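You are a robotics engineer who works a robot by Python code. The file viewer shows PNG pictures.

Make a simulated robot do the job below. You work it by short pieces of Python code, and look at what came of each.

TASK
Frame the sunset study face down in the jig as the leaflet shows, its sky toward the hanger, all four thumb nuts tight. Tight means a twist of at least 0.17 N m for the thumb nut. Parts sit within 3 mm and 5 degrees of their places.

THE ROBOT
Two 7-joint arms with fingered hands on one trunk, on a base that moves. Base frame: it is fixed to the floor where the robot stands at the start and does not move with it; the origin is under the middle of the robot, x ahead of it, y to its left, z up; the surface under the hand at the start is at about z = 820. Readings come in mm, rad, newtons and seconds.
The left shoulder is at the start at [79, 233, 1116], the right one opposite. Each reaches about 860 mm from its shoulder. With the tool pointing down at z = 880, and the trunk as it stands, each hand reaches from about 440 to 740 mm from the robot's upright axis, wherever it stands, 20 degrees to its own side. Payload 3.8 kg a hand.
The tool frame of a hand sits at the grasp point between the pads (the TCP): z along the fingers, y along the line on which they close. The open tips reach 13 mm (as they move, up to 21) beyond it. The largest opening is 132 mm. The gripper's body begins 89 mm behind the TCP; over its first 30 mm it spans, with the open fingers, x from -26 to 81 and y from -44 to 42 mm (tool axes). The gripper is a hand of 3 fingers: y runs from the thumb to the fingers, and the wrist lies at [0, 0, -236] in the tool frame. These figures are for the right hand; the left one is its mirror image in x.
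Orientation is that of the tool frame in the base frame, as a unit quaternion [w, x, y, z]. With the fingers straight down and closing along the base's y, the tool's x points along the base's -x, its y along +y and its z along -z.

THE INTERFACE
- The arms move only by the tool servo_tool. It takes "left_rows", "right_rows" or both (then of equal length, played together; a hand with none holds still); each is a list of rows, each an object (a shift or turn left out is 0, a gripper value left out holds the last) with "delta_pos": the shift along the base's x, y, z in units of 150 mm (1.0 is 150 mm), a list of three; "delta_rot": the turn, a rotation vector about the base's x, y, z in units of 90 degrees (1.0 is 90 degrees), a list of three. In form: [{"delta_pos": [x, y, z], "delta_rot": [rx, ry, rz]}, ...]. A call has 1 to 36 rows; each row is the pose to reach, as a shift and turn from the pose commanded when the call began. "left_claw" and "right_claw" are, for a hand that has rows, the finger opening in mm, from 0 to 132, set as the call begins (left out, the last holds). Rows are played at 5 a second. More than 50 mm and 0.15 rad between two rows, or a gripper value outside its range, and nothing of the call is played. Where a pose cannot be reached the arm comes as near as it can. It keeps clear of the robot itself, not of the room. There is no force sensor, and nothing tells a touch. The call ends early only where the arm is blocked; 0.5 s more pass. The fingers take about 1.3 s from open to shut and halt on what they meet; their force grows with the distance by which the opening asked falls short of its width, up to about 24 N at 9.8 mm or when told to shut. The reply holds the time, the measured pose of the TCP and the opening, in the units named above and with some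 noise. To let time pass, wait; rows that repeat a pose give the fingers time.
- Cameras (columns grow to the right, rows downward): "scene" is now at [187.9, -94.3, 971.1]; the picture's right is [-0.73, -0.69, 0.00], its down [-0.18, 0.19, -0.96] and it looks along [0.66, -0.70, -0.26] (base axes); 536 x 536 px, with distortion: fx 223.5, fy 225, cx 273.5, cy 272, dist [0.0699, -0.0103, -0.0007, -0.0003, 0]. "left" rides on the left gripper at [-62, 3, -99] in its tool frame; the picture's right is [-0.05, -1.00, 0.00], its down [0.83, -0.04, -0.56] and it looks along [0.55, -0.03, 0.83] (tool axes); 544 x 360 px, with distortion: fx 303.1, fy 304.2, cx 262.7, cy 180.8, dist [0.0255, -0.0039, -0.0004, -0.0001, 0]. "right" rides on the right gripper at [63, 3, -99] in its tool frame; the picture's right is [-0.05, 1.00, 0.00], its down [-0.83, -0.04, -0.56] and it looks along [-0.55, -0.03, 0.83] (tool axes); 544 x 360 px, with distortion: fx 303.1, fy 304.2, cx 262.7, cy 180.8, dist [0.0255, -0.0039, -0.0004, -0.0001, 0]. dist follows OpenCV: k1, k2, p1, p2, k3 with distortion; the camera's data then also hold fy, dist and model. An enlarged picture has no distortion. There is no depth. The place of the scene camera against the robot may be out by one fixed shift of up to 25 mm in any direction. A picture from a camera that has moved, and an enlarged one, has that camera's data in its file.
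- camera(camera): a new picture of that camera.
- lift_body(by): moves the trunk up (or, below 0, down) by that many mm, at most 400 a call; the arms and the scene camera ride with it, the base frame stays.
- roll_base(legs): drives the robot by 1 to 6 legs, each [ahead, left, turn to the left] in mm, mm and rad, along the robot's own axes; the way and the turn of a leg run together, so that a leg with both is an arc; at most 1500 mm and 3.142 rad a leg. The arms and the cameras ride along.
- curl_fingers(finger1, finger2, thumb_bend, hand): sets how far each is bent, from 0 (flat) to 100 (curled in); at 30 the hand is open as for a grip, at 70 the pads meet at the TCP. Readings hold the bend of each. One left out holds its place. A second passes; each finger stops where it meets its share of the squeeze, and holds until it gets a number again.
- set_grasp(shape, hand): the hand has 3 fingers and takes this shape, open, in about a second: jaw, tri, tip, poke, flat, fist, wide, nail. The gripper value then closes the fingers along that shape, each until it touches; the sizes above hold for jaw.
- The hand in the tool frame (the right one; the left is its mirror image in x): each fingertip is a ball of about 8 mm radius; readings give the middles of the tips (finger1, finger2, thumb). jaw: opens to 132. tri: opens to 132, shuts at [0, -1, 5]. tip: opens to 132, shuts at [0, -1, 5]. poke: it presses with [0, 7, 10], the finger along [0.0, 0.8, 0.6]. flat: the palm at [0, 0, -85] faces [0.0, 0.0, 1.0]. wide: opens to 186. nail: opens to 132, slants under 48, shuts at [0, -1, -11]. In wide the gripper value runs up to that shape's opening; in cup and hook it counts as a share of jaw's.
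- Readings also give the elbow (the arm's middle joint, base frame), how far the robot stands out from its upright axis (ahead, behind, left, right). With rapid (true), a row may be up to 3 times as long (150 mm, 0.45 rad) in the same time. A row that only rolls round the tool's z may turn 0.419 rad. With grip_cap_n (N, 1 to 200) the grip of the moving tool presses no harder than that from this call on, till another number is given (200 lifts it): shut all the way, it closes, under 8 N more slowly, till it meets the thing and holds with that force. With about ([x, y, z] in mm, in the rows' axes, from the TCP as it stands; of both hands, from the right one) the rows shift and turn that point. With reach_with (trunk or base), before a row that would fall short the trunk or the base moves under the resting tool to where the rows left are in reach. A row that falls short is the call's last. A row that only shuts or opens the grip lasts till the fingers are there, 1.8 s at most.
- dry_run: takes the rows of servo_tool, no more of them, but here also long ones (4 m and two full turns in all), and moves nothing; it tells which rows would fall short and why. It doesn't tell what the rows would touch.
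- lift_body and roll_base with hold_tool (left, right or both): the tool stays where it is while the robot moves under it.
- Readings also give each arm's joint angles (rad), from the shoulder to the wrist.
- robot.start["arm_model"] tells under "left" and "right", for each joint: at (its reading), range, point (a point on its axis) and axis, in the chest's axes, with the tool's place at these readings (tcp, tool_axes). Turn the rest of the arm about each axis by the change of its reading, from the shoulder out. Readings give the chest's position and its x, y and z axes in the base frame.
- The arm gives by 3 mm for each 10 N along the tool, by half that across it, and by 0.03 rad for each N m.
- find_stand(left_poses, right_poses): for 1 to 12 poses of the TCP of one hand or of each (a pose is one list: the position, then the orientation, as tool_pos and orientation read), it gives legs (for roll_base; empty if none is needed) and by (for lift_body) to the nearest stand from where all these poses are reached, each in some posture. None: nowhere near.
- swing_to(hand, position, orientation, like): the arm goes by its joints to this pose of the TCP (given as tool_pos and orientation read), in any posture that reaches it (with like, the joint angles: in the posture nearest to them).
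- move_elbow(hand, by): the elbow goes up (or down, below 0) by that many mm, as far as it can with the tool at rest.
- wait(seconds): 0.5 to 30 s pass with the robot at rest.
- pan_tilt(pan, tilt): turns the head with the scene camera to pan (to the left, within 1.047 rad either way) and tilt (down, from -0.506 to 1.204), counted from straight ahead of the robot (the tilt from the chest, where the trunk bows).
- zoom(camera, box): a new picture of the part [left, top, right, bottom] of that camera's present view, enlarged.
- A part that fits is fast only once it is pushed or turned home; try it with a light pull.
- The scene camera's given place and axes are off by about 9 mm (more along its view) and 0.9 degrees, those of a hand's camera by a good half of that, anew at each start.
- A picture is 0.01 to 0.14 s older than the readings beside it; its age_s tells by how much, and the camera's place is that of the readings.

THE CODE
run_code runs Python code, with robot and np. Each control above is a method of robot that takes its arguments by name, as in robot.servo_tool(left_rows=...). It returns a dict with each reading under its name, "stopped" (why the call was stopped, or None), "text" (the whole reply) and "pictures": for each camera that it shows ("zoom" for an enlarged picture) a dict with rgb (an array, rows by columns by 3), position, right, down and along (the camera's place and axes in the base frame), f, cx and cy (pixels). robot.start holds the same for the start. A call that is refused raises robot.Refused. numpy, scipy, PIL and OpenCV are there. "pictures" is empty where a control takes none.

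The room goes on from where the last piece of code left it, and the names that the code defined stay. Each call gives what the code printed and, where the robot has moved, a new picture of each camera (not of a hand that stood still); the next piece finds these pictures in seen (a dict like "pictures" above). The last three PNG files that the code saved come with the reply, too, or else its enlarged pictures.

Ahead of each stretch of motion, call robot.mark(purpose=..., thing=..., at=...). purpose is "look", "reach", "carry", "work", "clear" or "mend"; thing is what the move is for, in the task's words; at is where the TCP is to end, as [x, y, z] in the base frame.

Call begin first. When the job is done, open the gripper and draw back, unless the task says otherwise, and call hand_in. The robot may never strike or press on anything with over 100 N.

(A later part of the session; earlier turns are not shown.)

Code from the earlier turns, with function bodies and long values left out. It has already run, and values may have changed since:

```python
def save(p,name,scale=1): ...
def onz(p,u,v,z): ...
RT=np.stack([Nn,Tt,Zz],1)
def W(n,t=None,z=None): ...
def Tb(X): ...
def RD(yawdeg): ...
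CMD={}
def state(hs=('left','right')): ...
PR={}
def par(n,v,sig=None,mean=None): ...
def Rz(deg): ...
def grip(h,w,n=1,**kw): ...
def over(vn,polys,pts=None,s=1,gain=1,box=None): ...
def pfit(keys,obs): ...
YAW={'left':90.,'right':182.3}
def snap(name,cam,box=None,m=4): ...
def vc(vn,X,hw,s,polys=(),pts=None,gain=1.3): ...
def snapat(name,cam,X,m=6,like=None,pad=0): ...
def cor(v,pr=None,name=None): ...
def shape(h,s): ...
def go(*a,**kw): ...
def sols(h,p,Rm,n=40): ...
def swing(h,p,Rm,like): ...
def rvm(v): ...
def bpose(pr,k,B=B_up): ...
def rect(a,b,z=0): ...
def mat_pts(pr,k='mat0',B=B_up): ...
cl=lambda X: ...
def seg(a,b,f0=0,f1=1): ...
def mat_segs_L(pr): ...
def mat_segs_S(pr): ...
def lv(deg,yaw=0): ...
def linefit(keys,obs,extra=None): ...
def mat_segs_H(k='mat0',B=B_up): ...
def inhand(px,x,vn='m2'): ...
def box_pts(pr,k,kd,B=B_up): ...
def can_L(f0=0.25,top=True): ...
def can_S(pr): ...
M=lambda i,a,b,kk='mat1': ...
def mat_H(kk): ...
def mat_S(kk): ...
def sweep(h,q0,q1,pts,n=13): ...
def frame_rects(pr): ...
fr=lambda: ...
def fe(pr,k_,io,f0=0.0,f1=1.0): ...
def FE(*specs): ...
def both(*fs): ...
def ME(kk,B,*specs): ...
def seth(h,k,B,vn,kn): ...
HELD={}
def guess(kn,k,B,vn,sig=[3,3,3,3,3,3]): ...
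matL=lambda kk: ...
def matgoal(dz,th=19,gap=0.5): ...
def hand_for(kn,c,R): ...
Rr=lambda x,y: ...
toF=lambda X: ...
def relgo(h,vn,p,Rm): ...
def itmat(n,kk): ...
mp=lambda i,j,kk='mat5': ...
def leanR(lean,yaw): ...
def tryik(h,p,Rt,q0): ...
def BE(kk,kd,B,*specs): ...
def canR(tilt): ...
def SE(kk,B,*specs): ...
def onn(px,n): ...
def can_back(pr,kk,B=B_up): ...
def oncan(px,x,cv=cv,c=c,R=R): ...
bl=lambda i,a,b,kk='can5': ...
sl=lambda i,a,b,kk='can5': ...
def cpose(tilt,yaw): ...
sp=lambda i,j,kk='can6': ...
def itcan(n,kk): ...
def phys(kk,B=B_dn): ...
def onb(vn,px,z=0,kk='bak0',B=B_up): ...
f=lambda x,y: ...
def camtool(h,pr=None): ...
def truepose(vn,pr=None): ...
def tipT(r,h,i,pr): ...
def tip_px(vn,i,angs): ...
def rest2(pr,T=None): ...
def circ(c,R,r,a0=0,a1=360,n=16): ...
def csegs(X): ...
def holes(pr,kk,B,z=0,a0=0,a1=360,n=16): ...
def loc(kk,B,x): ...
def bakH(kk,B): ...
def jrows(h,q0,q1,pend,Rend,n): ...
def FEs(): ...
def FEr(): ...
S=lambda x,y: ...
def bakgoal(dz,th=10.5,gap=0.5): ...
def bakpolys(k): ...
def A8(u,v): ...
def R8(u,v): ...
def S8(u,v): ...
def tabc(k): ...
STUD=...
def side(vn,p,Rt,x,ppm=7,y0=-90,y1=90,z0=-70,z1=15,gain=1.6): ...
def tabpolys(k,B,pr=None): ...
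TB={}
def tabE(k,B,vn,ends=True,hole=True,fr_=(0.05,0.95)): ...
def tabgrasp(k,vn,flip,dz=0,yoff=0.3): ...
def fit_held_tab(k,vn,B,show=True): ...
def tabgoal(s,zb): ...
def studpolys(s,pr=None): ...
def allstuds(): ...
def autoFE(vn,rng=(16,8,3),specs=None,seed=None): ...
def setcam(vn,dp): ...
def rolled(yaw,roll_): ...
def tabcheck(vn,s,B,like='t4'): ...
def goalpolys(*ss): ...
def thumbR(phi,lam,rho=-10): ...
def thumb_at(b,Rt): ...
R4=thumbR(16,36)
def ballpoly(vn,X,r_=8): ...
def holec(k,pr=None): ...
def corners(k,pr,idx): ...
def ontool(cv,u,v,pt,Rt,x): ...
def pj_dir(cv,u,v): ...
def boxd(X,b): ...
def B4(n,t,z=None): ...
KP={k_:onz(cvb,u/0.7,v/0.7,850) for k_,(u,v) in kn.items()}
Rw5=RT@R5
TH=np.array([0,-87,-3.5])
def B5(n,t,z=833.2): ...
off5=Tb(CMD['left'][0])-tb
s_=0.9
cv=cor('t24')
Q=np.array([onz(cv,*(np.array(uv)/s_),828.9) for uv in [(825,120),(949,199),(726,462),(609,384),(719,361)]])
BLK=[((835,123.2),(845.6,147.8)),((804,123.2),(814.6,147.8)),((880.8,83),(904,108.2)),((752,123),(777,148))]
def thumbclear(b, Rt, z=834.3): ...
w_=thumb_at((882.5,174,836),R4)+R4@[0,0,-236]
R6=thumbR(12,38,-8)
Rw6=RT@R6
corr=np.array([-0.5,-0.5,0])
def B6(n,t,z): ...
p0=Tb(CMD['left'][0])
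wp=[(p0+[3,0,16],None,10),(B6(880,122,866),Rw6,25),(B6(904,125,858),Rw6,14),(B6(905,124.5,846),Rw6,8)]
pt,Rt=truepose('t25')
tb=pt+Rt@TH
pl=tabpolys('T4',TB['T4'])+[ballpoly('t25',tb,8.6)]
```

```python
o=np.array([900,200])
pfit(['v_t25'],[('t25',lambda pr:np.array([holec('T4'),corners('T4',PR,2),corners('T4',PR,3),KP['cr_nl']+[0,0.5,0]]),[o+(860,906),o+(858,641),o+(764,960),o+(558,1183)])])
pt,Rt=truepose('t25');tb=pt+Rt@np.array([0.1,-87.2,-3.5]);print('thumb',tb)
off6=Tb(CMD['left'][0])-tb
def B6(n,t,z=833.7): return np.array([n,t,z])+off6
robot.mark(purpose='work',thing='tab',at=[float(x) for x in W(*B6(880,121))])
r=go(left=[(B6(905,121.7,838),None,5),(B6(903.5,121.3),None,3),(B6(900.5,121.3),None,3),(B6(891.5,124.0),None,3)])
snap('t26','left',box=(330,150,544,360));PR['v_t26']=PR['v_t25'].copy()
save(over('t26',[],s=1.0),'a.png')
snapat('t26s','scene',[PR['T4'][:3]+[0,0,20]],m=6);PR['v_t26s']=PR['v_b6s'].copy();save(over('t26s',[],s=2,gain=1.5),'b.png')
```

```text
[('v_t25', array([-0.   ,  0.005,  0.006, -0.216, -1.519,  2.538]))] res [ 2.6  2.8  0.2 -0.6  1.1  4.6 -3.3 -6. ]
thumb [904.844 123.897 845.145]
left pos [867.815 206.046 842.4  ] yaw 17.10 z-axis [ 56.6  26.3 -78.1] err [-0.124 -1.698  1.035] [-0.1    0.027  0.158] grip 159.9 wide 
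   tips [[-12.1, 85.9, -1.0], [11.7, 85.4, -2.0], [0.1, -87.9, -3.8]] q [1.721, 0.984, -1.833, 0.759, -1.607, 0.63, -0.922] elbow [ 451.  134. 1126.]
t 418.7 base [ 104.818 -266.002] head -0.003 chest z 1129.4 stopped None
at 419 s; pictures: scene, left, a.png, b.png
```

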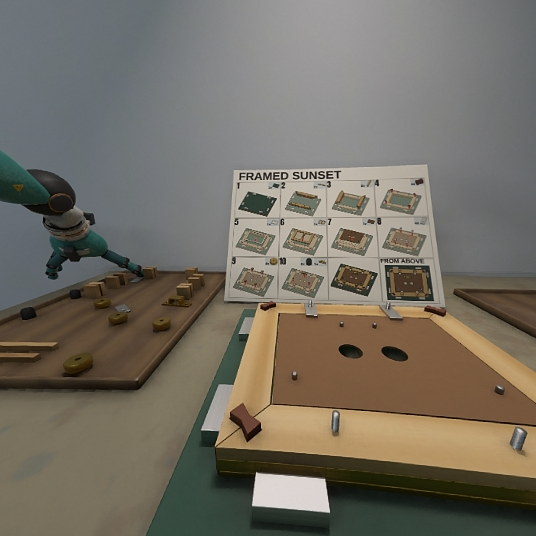

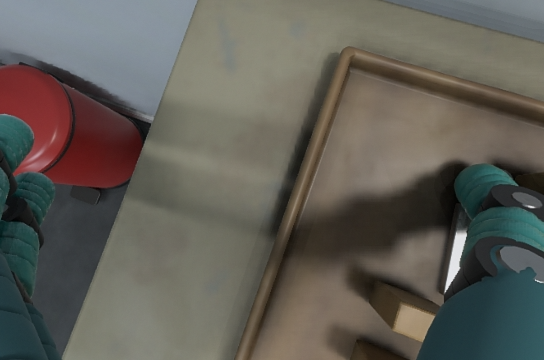

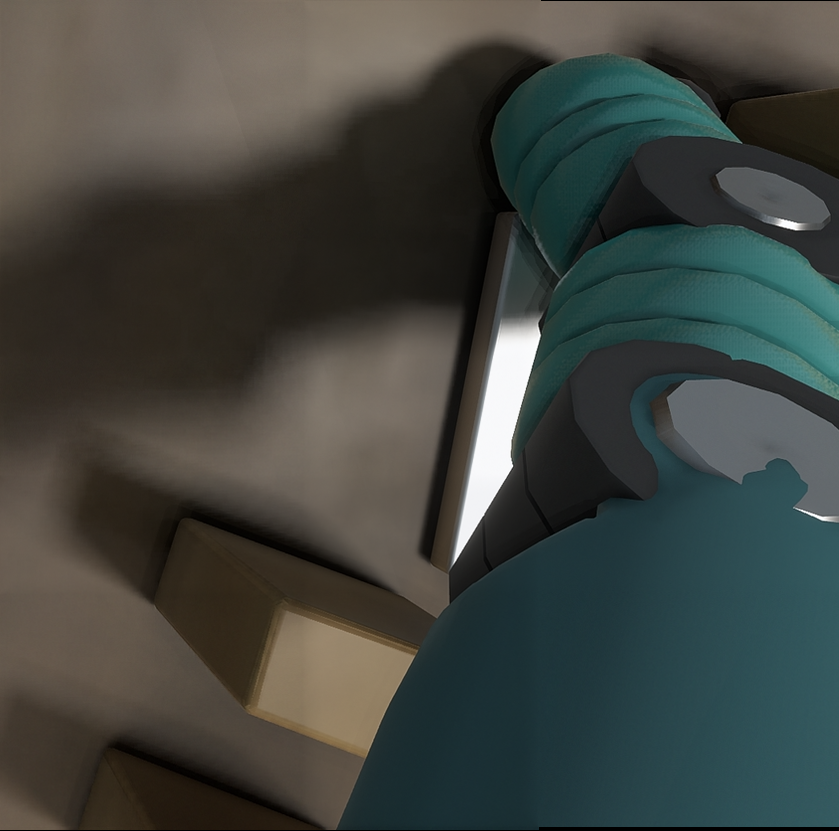

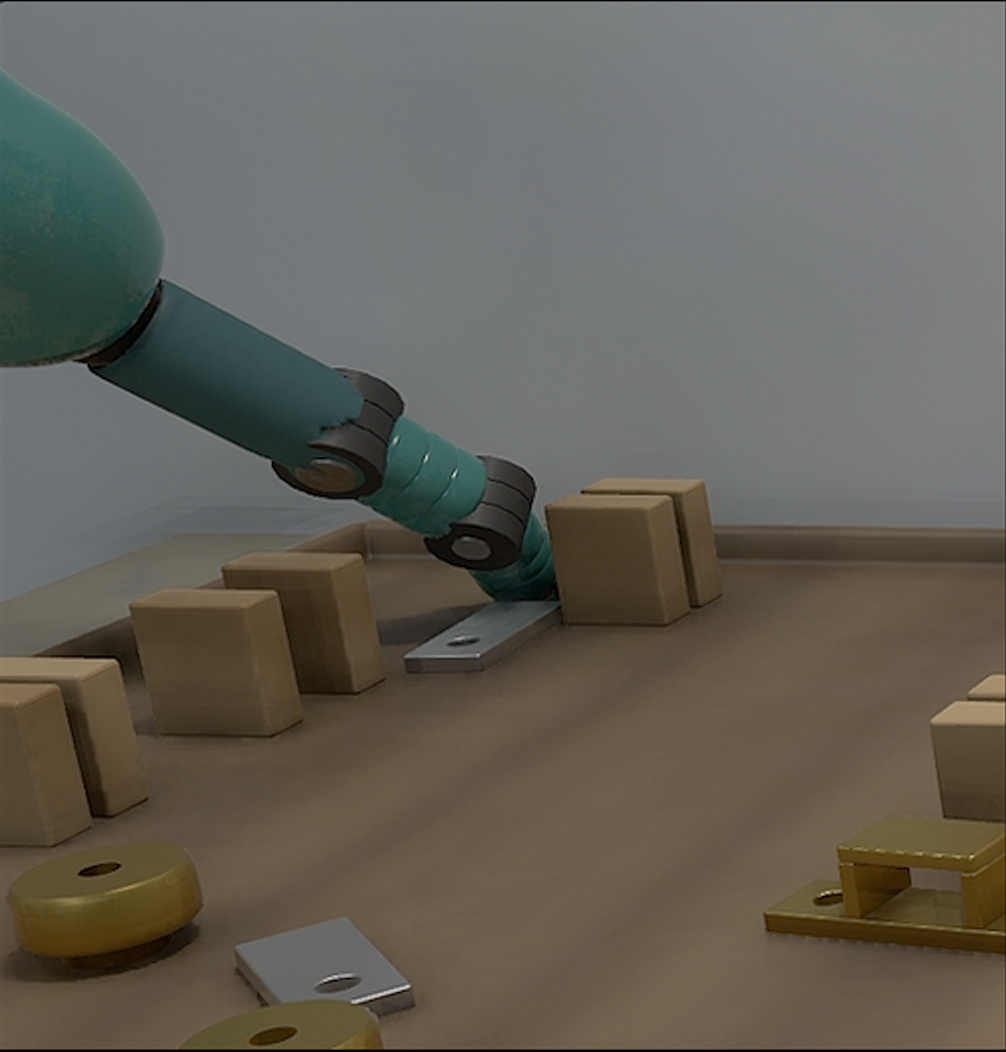

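```python
cs0=cor('t25s');cs1=cor('t26s')
P0=np.array([onz(cs0,u/2,v/2,828.9) for u,v in [(423,644),(497,644),(481,628),(524,590)]]);P1=np.array([onz(cs1,u/2,v/2,828.9) for u,v in [(405,657),(482,657),(462,640),(496,602)]])
print(P0,P1-P0)
print('A from scene',onz(cs1,385/2,681/2,824.9),onz(cs1,355/2,694/2,824.9),'B',onz(cs1,565/2,625/2,824.9))
cv=cor('t26')
print([onz(cv,u,v,850) for u,v in [(287,600),(250,710)]],[onz(cv,u,v,824.9) for u,v in [(186,518),(396,593),(497,212),(432,560)]])
pt,Rt=truepose('t26');tb=pt+Rt@np.array([0.1,-87.2,-3.5]);print('thumb',tb)
```

```text
[[857.536 123.857 828.9  ]
 [858.247 107.859 828.9  ]
 [868.506 118.155 828.9  ]
 [895.238 125.538 828.9  ]] [[-8.347 -1.709  0.   ]
 [-8.325 -2.121  0.   ]
 [-8.017 -1.015  0.   ]
 [-8.831  0.873  0.   ]]
A from scene [845.243 124.596 824.9  ] [837.239 125.524 824.9  ] B [882.881 108.851 824.9  ]
[array([844.465, 147.   , 850.   ]), array([835.184, 147.232, 850.   ])] [array([844.771, 147.745, 824.9  ]), array([844.717, 126.221, 824.9  ]), array([884.493, 127.556, 824.9  ]), array([849.004, 123.854, 824.9  ])]
thumb [892.313 124.174 831.999]
at 419 s; pictures: none, as the robot has not moved
```

```python
r=go(left=[(B6(887.5,126.5,834),None,2),(B6(880,125.5,834),None,3)])
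snap('t27','left',box=(330,150,544,360));PR['v_t27']=PR['v_t25'].copy()
save(over('t27',[],s=1.0),'a.png')
snapat('t27s','scene',[PR['T4'][:3]+[0,0,20]],m=6);PR['v_t27s']=PR['v_b6s'].copy();save(over('t27s',[],s=2,gain=1.5),'b.png')
```

```text
left pos [856.896 209.218 841.6  ] yaw 17.14 z-axis [ 56.7  26.5 -78. ] err [ 0.458 -0.026 -0.065] [ 0.037 -0.04   0.192] grip 160.0 wide 
   tips [[-12.1, 85.9, -1.0], [11.7, 85.4, -2.0], [0.1, -87.9, -3.8]] q [1.772, 1.04, -1.923, 0.873, -1.628, 0.602, -0.829] elbow [ 446.  145. 1141.]
t 420.2 base [ 104.818 -266.002] head -0.003 chest z 1127.5 stopped None
at 420 s; pictures: scene, left, a.png, b.png
```

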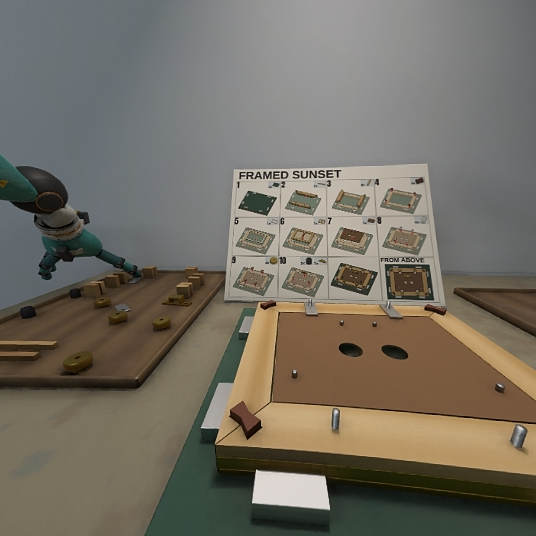

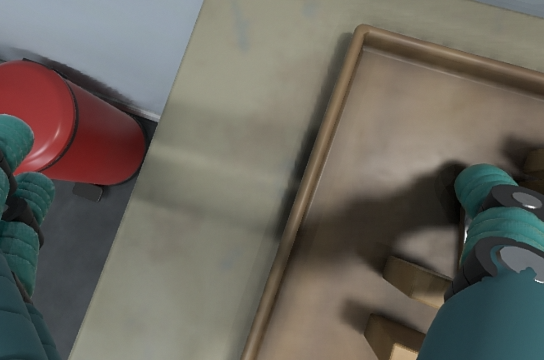

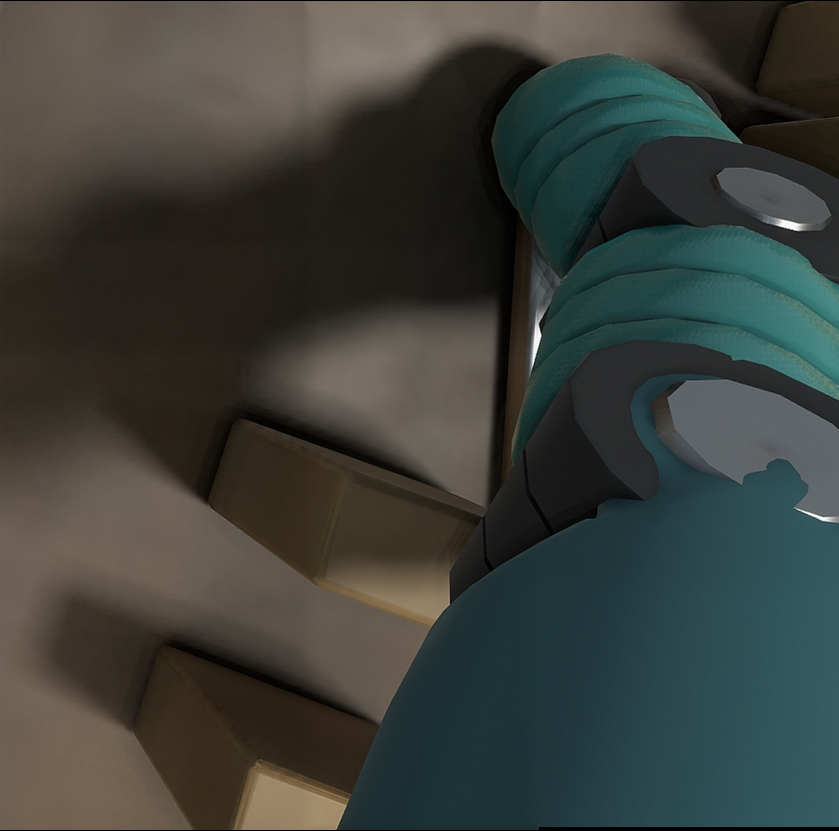

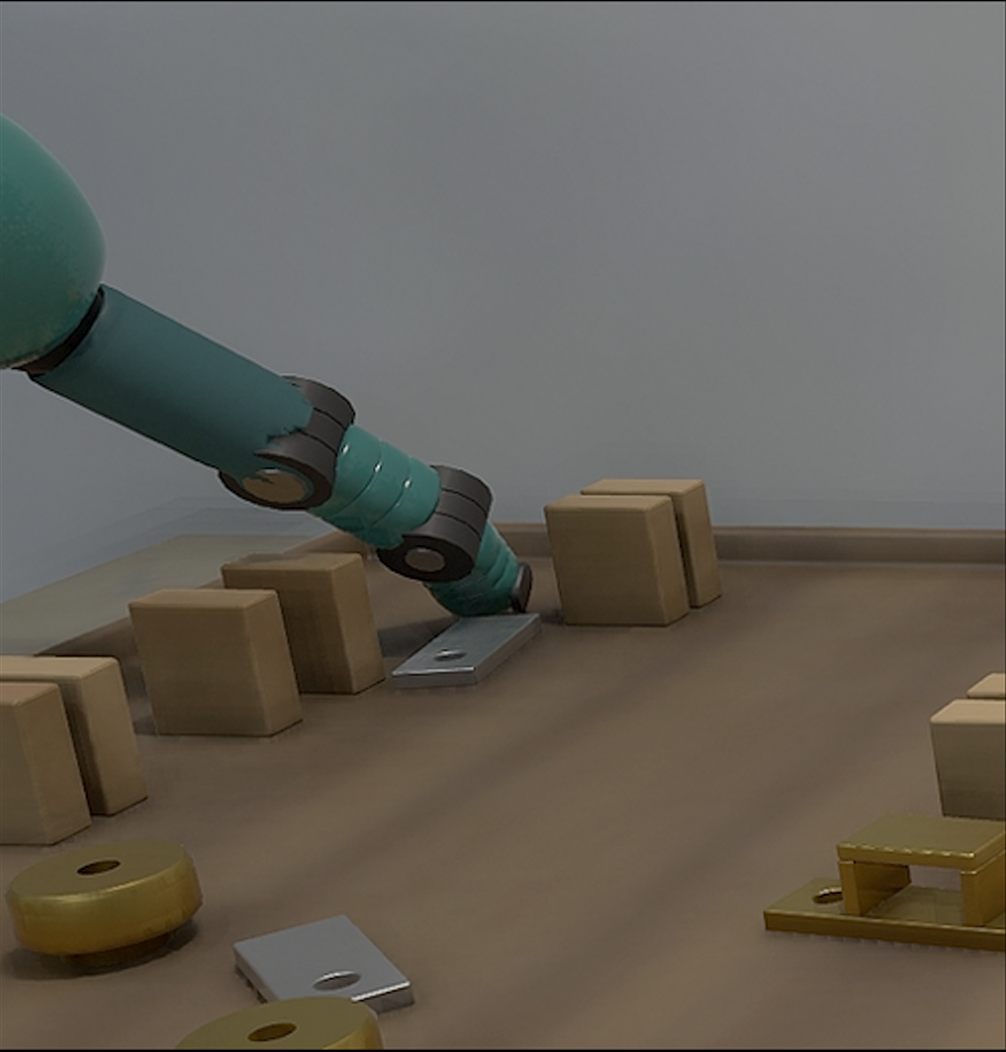

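```python
cs1=cor('t27s')
P1=np.array([onz(cs1,u/2,v/2,828.9) for u,v in [(393,672),(474,669),(450,654),(461,616),(540,614)]]);print(P1)
hg=P1[2]+[-1.5,-0.8,0]
a_=np.degrees(np.arctan2(*((P1[3]+P1[4]-P1[0]-P1[1])[[1,0]])));print(a_)
TB['T4']=Rz(a_);par('T4',np.r_[hg+9.3*Rz(a_)[:,0],0,0,0],[5,5,0.3,0.05,0.05,5])
p0=Tb(CMD['left'][0])
robot.mark(purpose='reach',thing='tab',at=[float(x) for x in W(*B5(hg[0],hg[1]))])
r=go(left=[(p0+[3,0,14],None,8),(B5(hg[0]+8,hg[1]-1,856),Rw5,18),(B5(hg[0],hg[1]-1,851),Rw5,8)],hold=1)
snap('t28','left');PR['v_t28']=PR['v_t23'].copy()
pt,Rt=truepose('t28');tb=pt+Rt@TH;print('thumb',tb)
pl=tabpolys('T4',TB['T4'])+[ballpoly('t28',tb,8.6)]
save(over('t28',pl,s=1.0,box=(1000,100,2139,1100),pts=list(KP.values())),'a.png')
```

```text
[[839.812 118.333 828.9  ]
 [842.403 102.563 828.9  ]
 [851.479 113.827 828.9  ]
 [876.595 128.092 828.9  ]
 [878.749 111.345 828.9  ]]
14.226977213092864
left pos [801.054 183.128 864.7  ] yaw 35.46 z-axis [ 34.2  45.4 -82.3] err [-0.097  0.271  0.06 ] [-0.035 -0.089 -0.082] grip 160.0 wide 
   tips [[-12.1, 85.9, -1.0], [11.7, 85.4, -2.0], [0.1, -87.9, -3.8]] q [1.936, 1.028, -2.025, 1.086, -1.737, 0.99, -0.363] elbow [ 451.  126. 1180.]
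t 422.2 base [ 104.818 -266.002] head -0.003 chest z 1127.5 stopped None
thumb [849.971 112.08  851.437]
at 422 s; pictures: scene, left, a.png
```

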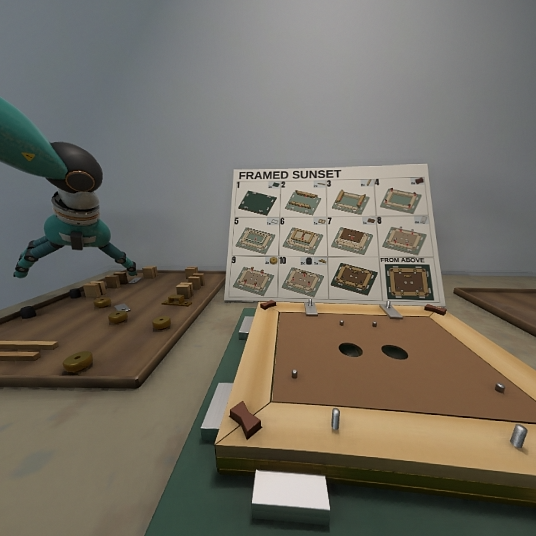

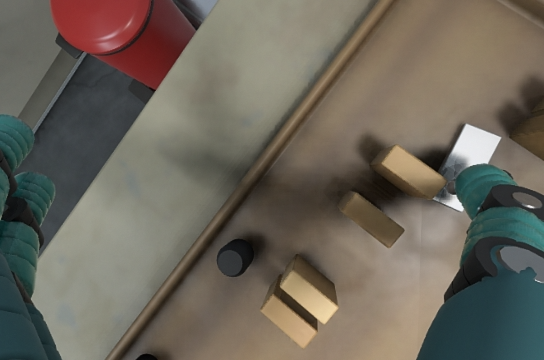

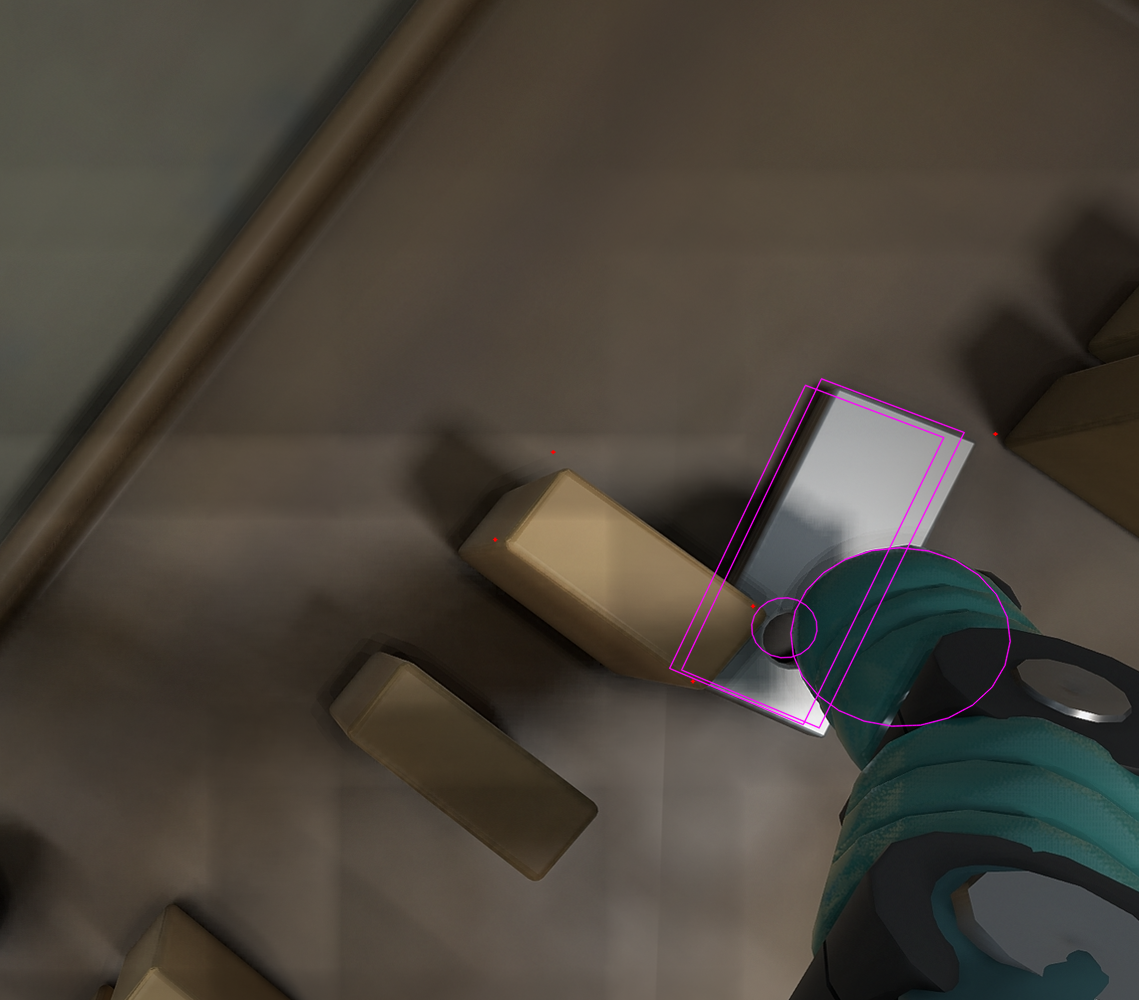

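```python
cv=cor('t28');o=np.array([1000,100]);h_=onz(cv,*(o+(795,639)),828.9);tb=pt+Rt@np.array([0.1,-87.2,-3.5]);print(h_,tb)
off5=Tb(CMD['left'][0])-tb
r=go(left=[(B5(h_[0]+0.6,h_[1]+0.5,842),None,6),(B5(h_[0]+0.6,h_[1]+0.5,833.8),None,3)],quiet=True);state(['left'])
robot.mark(purpose='work',thing='tab',at=[float(x) for x in W(*B5(761,40))])
r=go(left=[(B5(838,103,833.8),None,4),(B5(810,80,833.5),None,7)])
snap('t29','left',box=(272,30,544,300));PR['v_t29']=PR['v_t28'].copy()
save(over('t29',[],s=0.8),'a.png')
```

```text
[849.657 111.266 828.9  ] [850.012 111.881 851.344]
left pos [801.513 182.563 849.2  ] yaw 35.37 z-axis [ 34.9  44.5 -82.4] err [ 0.115 -0.18   2.104] [-0.589 -0.516 -0.172] grip 156.0 wide 
   tips [[-12.1, 85.9, -1.0], [11.7, 85.4, -2.0], [-0.1, -88.1, -4.5]] q [1.906, 1.014, -2.021, 1.072, -1.745, 0.962, -0.346] elbow [ 454.  128. 1172.]
t 423.6 base [ 104.818 -266.002] head -0.003 chest z 1127.5 stopped None
left pos [761.208 151.138 850.9  ] yaw 35.67 z-axis [ 35.   44.6 -82.4] err [0.068 0.162 4.104] [-0.702 -0.74   0.11 ] grip 158.8 wide 
   tips [[-12.1, 85.9, -1.0], [11.7, 85.4, -2.0], [-0.4, -86.6, -3.9]] q [1.97, 1.089, -2.054, 1.353, -1.864, 1.021, -0.119] elbow [ 438.  148. 1191.]
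t 426.1 base [ 104.818 -266.002] head -0.003 chest z 1127.5 stopped None
at 426 s; pictures: scene, left, a.png
```

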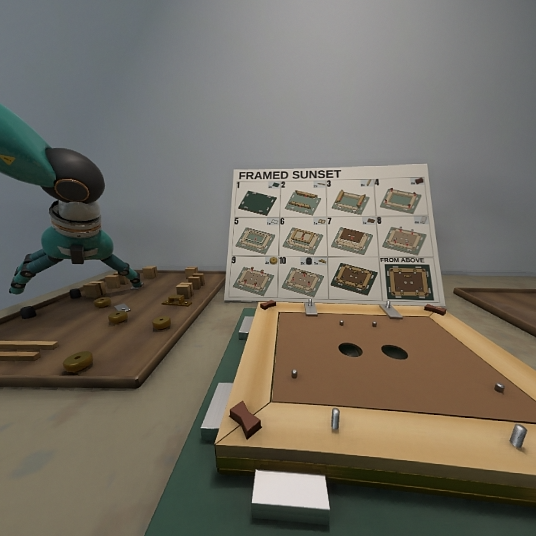

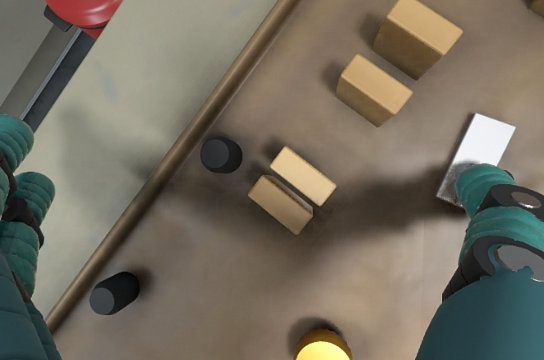

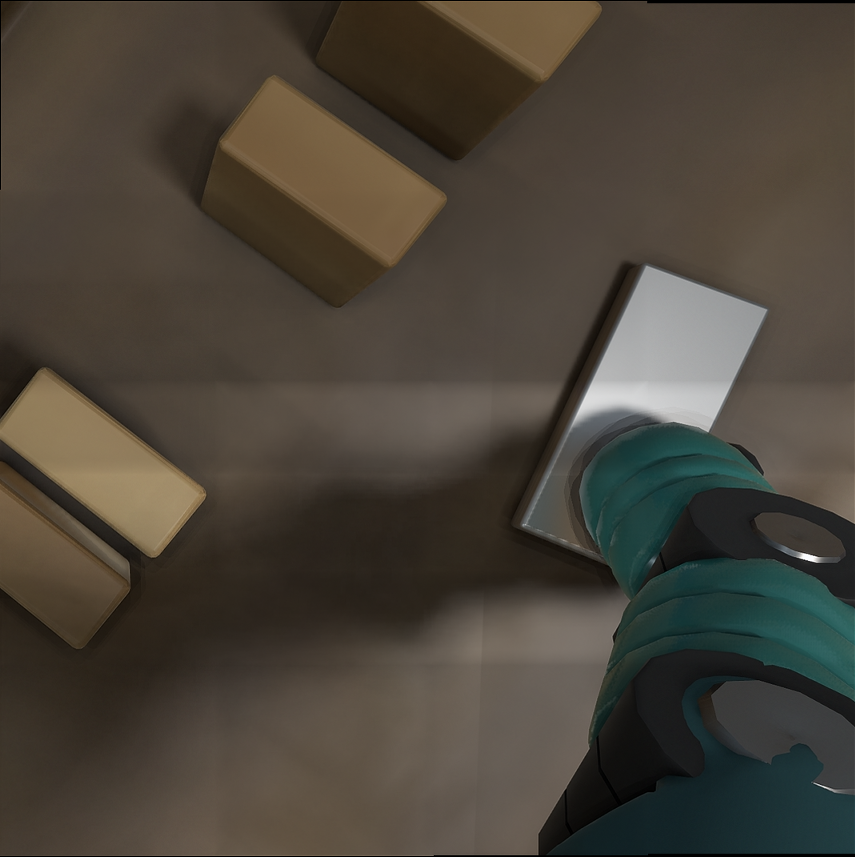

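```python
r=go(left=[(B5(763,45,833.5),None,8)],quiet=True)
snap('t30','left',box=(272,30,544,300));PR['v_t30']=PR['v_t28'].copy()
save(over('t30',[],s=0.6),'b.png')
cT=np.array([772,46.5])
robot.mark(purpose='reach',thing='tab',at=[float(x) for x in W(cT[0],cT[1],823)])
r=go(left=[(B5(763,45,850),None,10),(np.r_[cT,888],RD(16),30)],quiet=True);YAW['left']=16
shape('left','nail')
r=go(left=[(np.r_[cT,880],16,2),(np.r_[cT,850],16,9)],lc=18)
snap('t31','left')
TB['T4']=Rz(16);par('T4',np.r_[cT,828.8,0,0,0],[10,10,0.3,0.05,0.05,10])
save(over('t31',tabpolys('T4',TB['T4']),s=0.7),'a.png')
```

```text
left pos [771.46   45.496 889.6  ] yaw 16.09 z-axis [   0.4   -0.5 -100. ] err [-0.54  -1.004  1.6  ] [-0.286 -0.223  0.095] grip 131.7 nail 
   tips [[-12.6, 74.8, 4.4], [12.7, 74.6, 4.3], [0.3, -76.3, 4.0]] q [1.904, 0.855, -1.756, 0.705, -1.147, 1.386, -1.087] elbow [ 475.   78. 1164.]
t 431.6 base [ 104.818 -266.002] head -0.003 chest z 1129.1 stopped None
left pos [771.724  46.152 851.4  ] yaw 16.09 z-axis [   0.4   -0.5 -100. ] err [-0.276 -0.348  1.4  ] [-0.286 -0.223  0.095] grip 18.8 nail 
   tips [[-12.8, 17.2, -10.9], [12.3, 17.2, -10.9], [-0.1, -17.9, -12.0]] q [1.843, 0.827, -1.751, 0.684, -1.154, 1.332, -1.096] elbow [ 480.   77. 1147.]
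t 435.9 base [ 104.818 -266.002] head -0.003 chest z 1129.1 stopped None
at 436 s; pictures: scene, left, b.png, a.png
```

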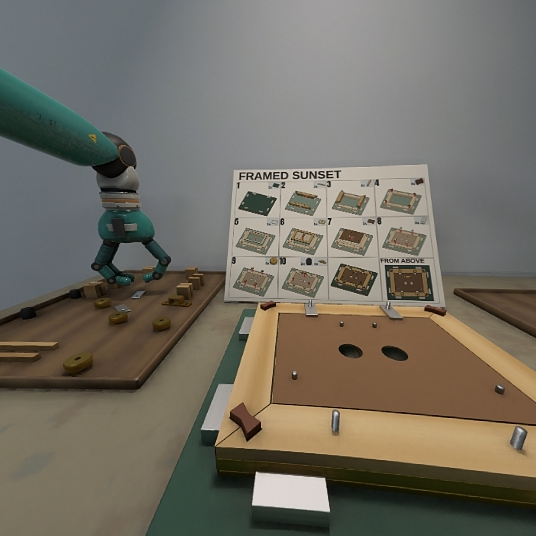

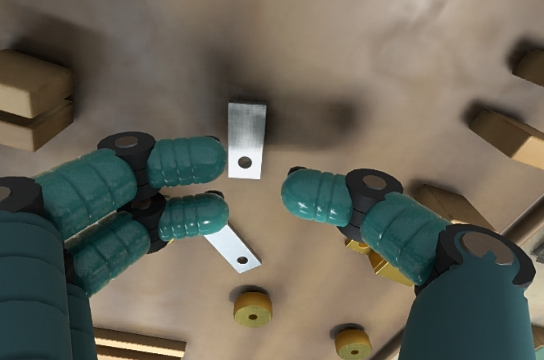

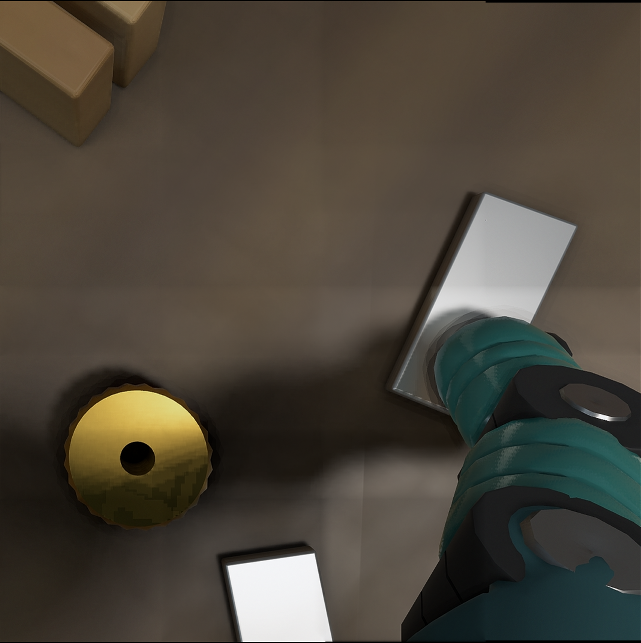

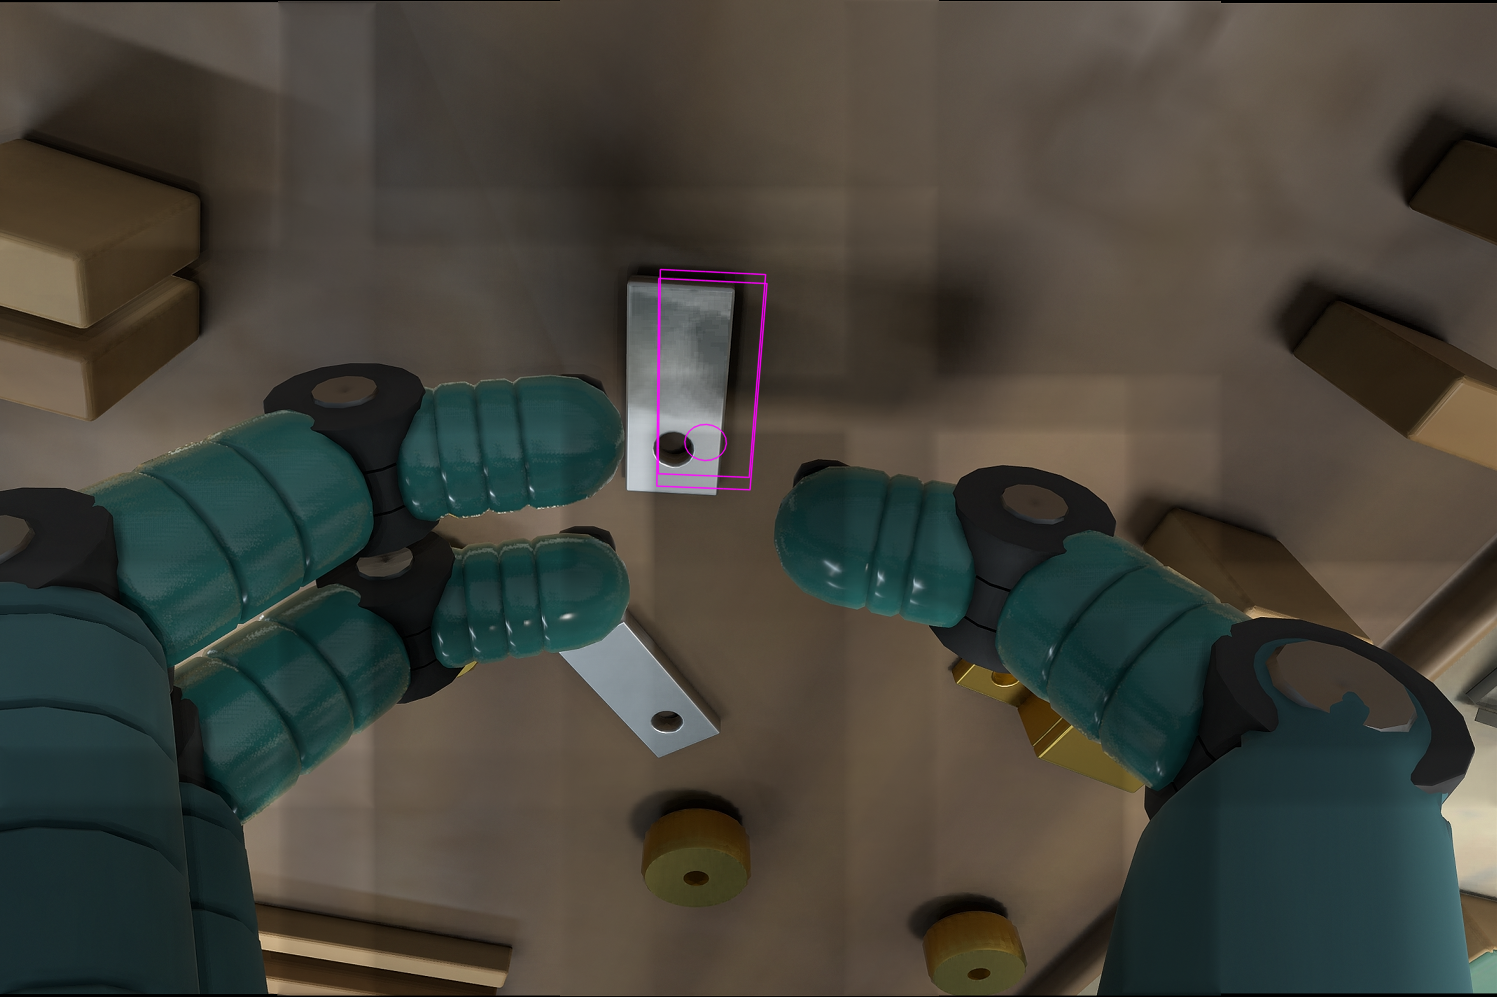

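```python
cv=cor('t31')
def tab_from(k,vn,px,s=0.7):
    """px: corners hole-end left, hole-end right, tail right, tail left (any order within an end)"""
    X=np.array([onz(cor(vn),u/s,v/s,828.8) for u,v in px]);d=X[2]+X[3]-X[0]-X[1];a_=np.degrees(np.arctan2(d[1],d[0]))
    TB[k]=Rz(a_);par(k,np.r_[X.mean(0),0,0,0],[5,5,0.3,0.05,0.05,5]);print(k,X.mean(0),a_,np.linalg.norm(d)/2)
tab_from('T4','t31',[(627,490),(717,494),(735,288),(627,281)])
X=np.array([onz(cv,u/0.7,v/0.7,828.8) for u,v in [(658,757),(719,733),(624,621),(666,721)]]);d=X[2]-X[1];print('T3 hole',X[3],np.degrees(np.arctan2(d[1],d[0])))
TB['T3']=Rz(np.degrees(np.arctan2(d[1],d[0])));par('T3',np.r_[X[3]+9.3*TB['T3'][:,0],0,0,0],[5,5,0.3,0.05,0.05,5])
pg,Rg=tabgrasp('T4','t31',0,-1.0,yoff=0.8);print(pg)
pg[2]=822.4
r=go(left=[(pg+[0,0,12],Rg,9),(pg,Rg,4)],quiet=True)
r=grip('left',0,2,grip_cap_n=5)
robot.mark(purpose='carry',thing='tab',at=[float(x) for x in W(469,-408,863)])
r=go(left=[(pg+[0,0,16],None,7),(pg+[0,0,40],None,10)]);YAW['left']=float(np.degrees(np.arctan2(TB['T4'][1,0],TB['T4'][0,0])))
snap('t32','left')
HELD['tab']=(np.array([0.6,-1.2,-4.7]),np.diag([-1.,1,-1]))
guess('tab','Th',TB['T4'],'t32',sig=[3,3,0.3,0.3,0.3,0.3])
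save(vc('t32',PR['Th'][:3],220,2.5,tabpolys('Th',TB['T4'])),'b.png')
```

```text
T4 [769.667  50.979 828.8  ] 14.949211443267675 36.852092930982884
T3 hole [696.476  30.59  828.8  ] 48.626745865792444
[771.318  50.784 820.226]
left pos [771.261  51.064 823.2  ] yaw 14.60 z-axis [  -0.2    0.6 -100. ] err [-0.058  0.28   0.8  ] [ 0.113  0.016 -0.182] grip 10.7 nail 
   tips [[-12.7, 12.9, -11.4], [12.1, 13.3, -11.3], [0.1, -15.4, -12.2]] q [1.792, 0.785, -1.745, 0.618, -1.159, 1.307, -1.152] elbow [ 480.   69. 1127.]
t 438.8 base [ 104.818 -266.002] head -0.003 chest z 1129.1 stopped None
left pos [770.448  51.695 861.5  ] yaw 14.60 z-axis [  -0.1    0.4 -100. ] err [-0.871  0.911 -0.9  ] [ 0.005 -0.021 -0.182] grip 10.1 nail 
   tips [[-12.7, 12.9, -11.4], [12.1, 13.3, -11.3], [0.1, -15.4, -12.2]] q [1.855, 0.834, -1.742, 0.677, -1.166, 1.358, -1.127] elbow [ 480.   80. 1154.]
t 440.6 base [ 104.818 -266.002] head -0.003 chest z 1129.1 stopped None
at 441 s; pictures: scene, left, b.png
```

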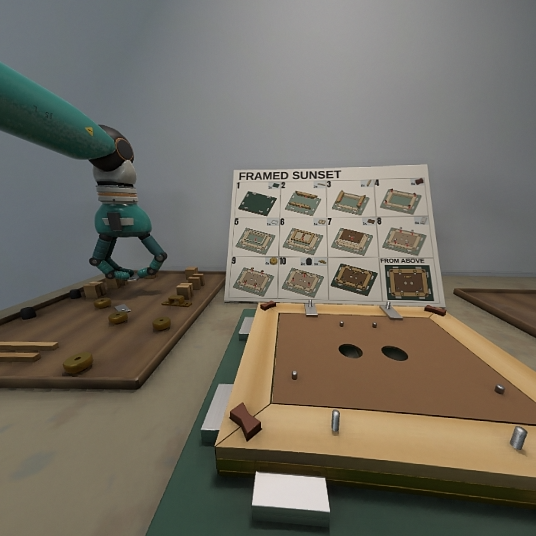

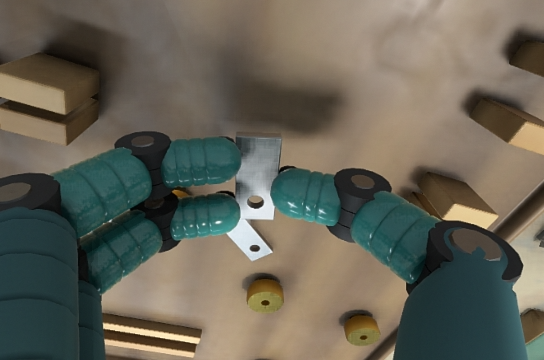

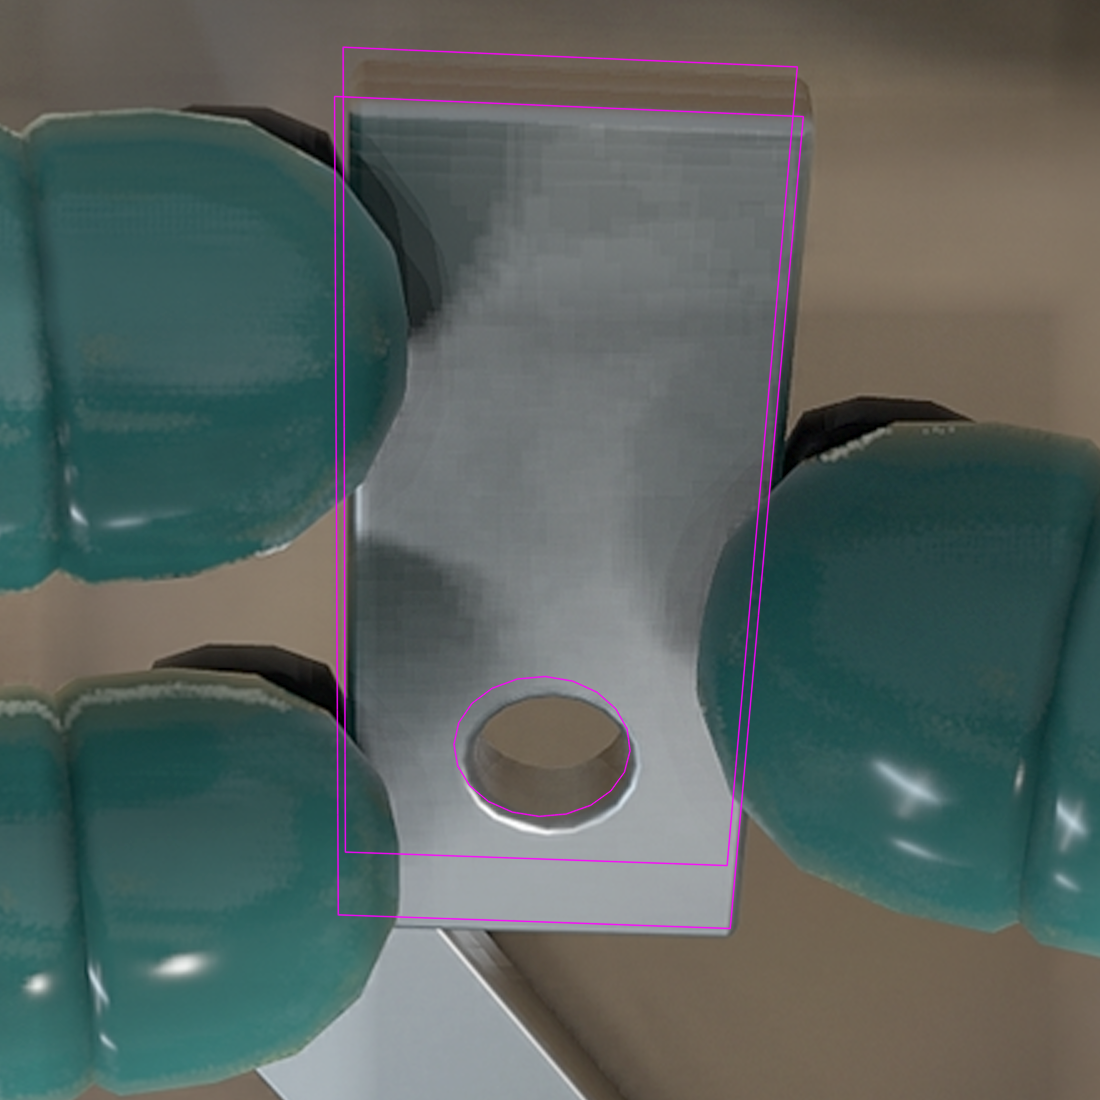

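```python
HELD['tab']=(np.array([1.1,-1.55,-4.7]),np.diag([-1.,1,-1]));PR['tabh'][0]=-9.55
def tabcheck(vn,s,B,like='t4',rng=(14,7,3)):
    snap(vn,'left');PR['v_'+vn]=PR['v_'+like].copy();autoFE(vn,rng=rng)
    return tabshow(vn,s,B)
def tabshow(vn,s,B):
    guess('tab','Th',B,vn,sig=[1,1,0.2,0.2,0.2,0.2])
    pl=fr()+allstuds()+tabpolys('Th',B)
    c_,R_=bpose(PR,'Th',B);hb=c_+R_@[PR['tabh'][0],0,-4];print('hole bottom',hb,'stud',STUD[s],'true-CMD',truepose(vn)[0]-Tb(CMD['left'][0]))
    save(over(vn,pl,s=0.7),'a.png');save(vc(vn,np.r_[STUD[s],880],150,3.4,pl),'c.png');return hb
ph,Rh=hand_for('tab',*tabgoal('NR',882.5));print(ph)
ph=ph-[0.4,0.2,0.6]
wp=[((735,20,900),12,30),((580,-170,915),4,48),((ph[0]+6,ph[1]+14,906),-0.3,45),((ph[0],ph[1],897),-0.3,14),(ph,-0.3,7)]
go(left=wp+[(ph-[0,0,20],None,10)],dry=True)
```

```text
[ 470.359 -407.813  881.8  ]
20 rows; every row is in reach
left fingertips at the last pose, as now bent (base frame): [[288.0, -553.0, 872.0], [266.0, -543.0, 872.0], [266.0, -574.0, 874.0]]
at 441 s; pictures: scene
```

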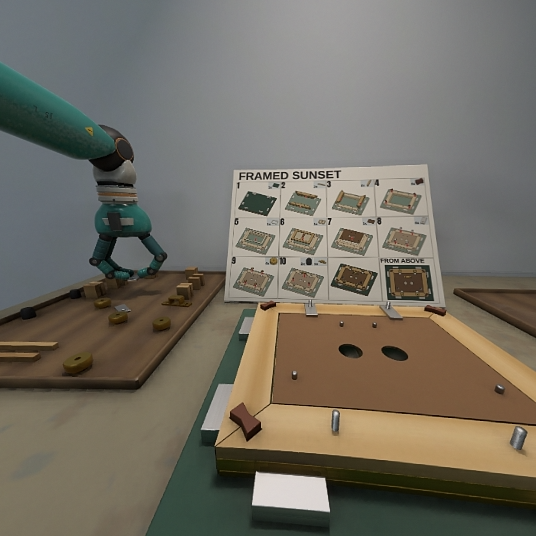

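```python
robot.mark(purpose='carry',thing='tab',at=[float(x) for x in W(ph[0],ph[1],862)])
r=go(left=wp,hold=1)
hb=tabcheck('t33','NR',np.eye(3),'t11')
snapat('t33s','scene',[np.r_[STUD['NR'],878]],m=6);PR['v_t33s']=PR['v_b6s'].copy()
save(over('t33s',fr()+allstuds()+tabpolys('Th',np.eye(3)),s=1.8,gain=1.4),'b.png')
```

```text
left pos [ 468.962 -409.487  880.8  ] yaw -0.09 z-axis [  -0.1   -0.4 -100. ] err [-0.997 -1.474 -0.4  ] [-0.247  0.067  0.209] grip 10.0 nail 
   tips [[-12.7, 12.9, -11.4], [12.1, 13.3, -11.3], [0.1, -15.4, -12.2]] q [2.257, 0.264, -1.712, 1.574, -1.237, 1.138, 0.096] elbow [ 467. -131. 1230.]
t 444.5 base [ 104.818 -266.002] head -0.003 chest z 1129.9 stopped None
[('t33', 69, 0.12)]
[ 0.     0.001  0.     1.061 -1.231 -1.329]
hole bottom [ 458.956 -412.448  881.924] stud [ 459.7 -409.3] true-CMD [-0.356 -2.878 -0.009]
at 445 s; pictures: scene, left, a.png, c.png, b.png
```

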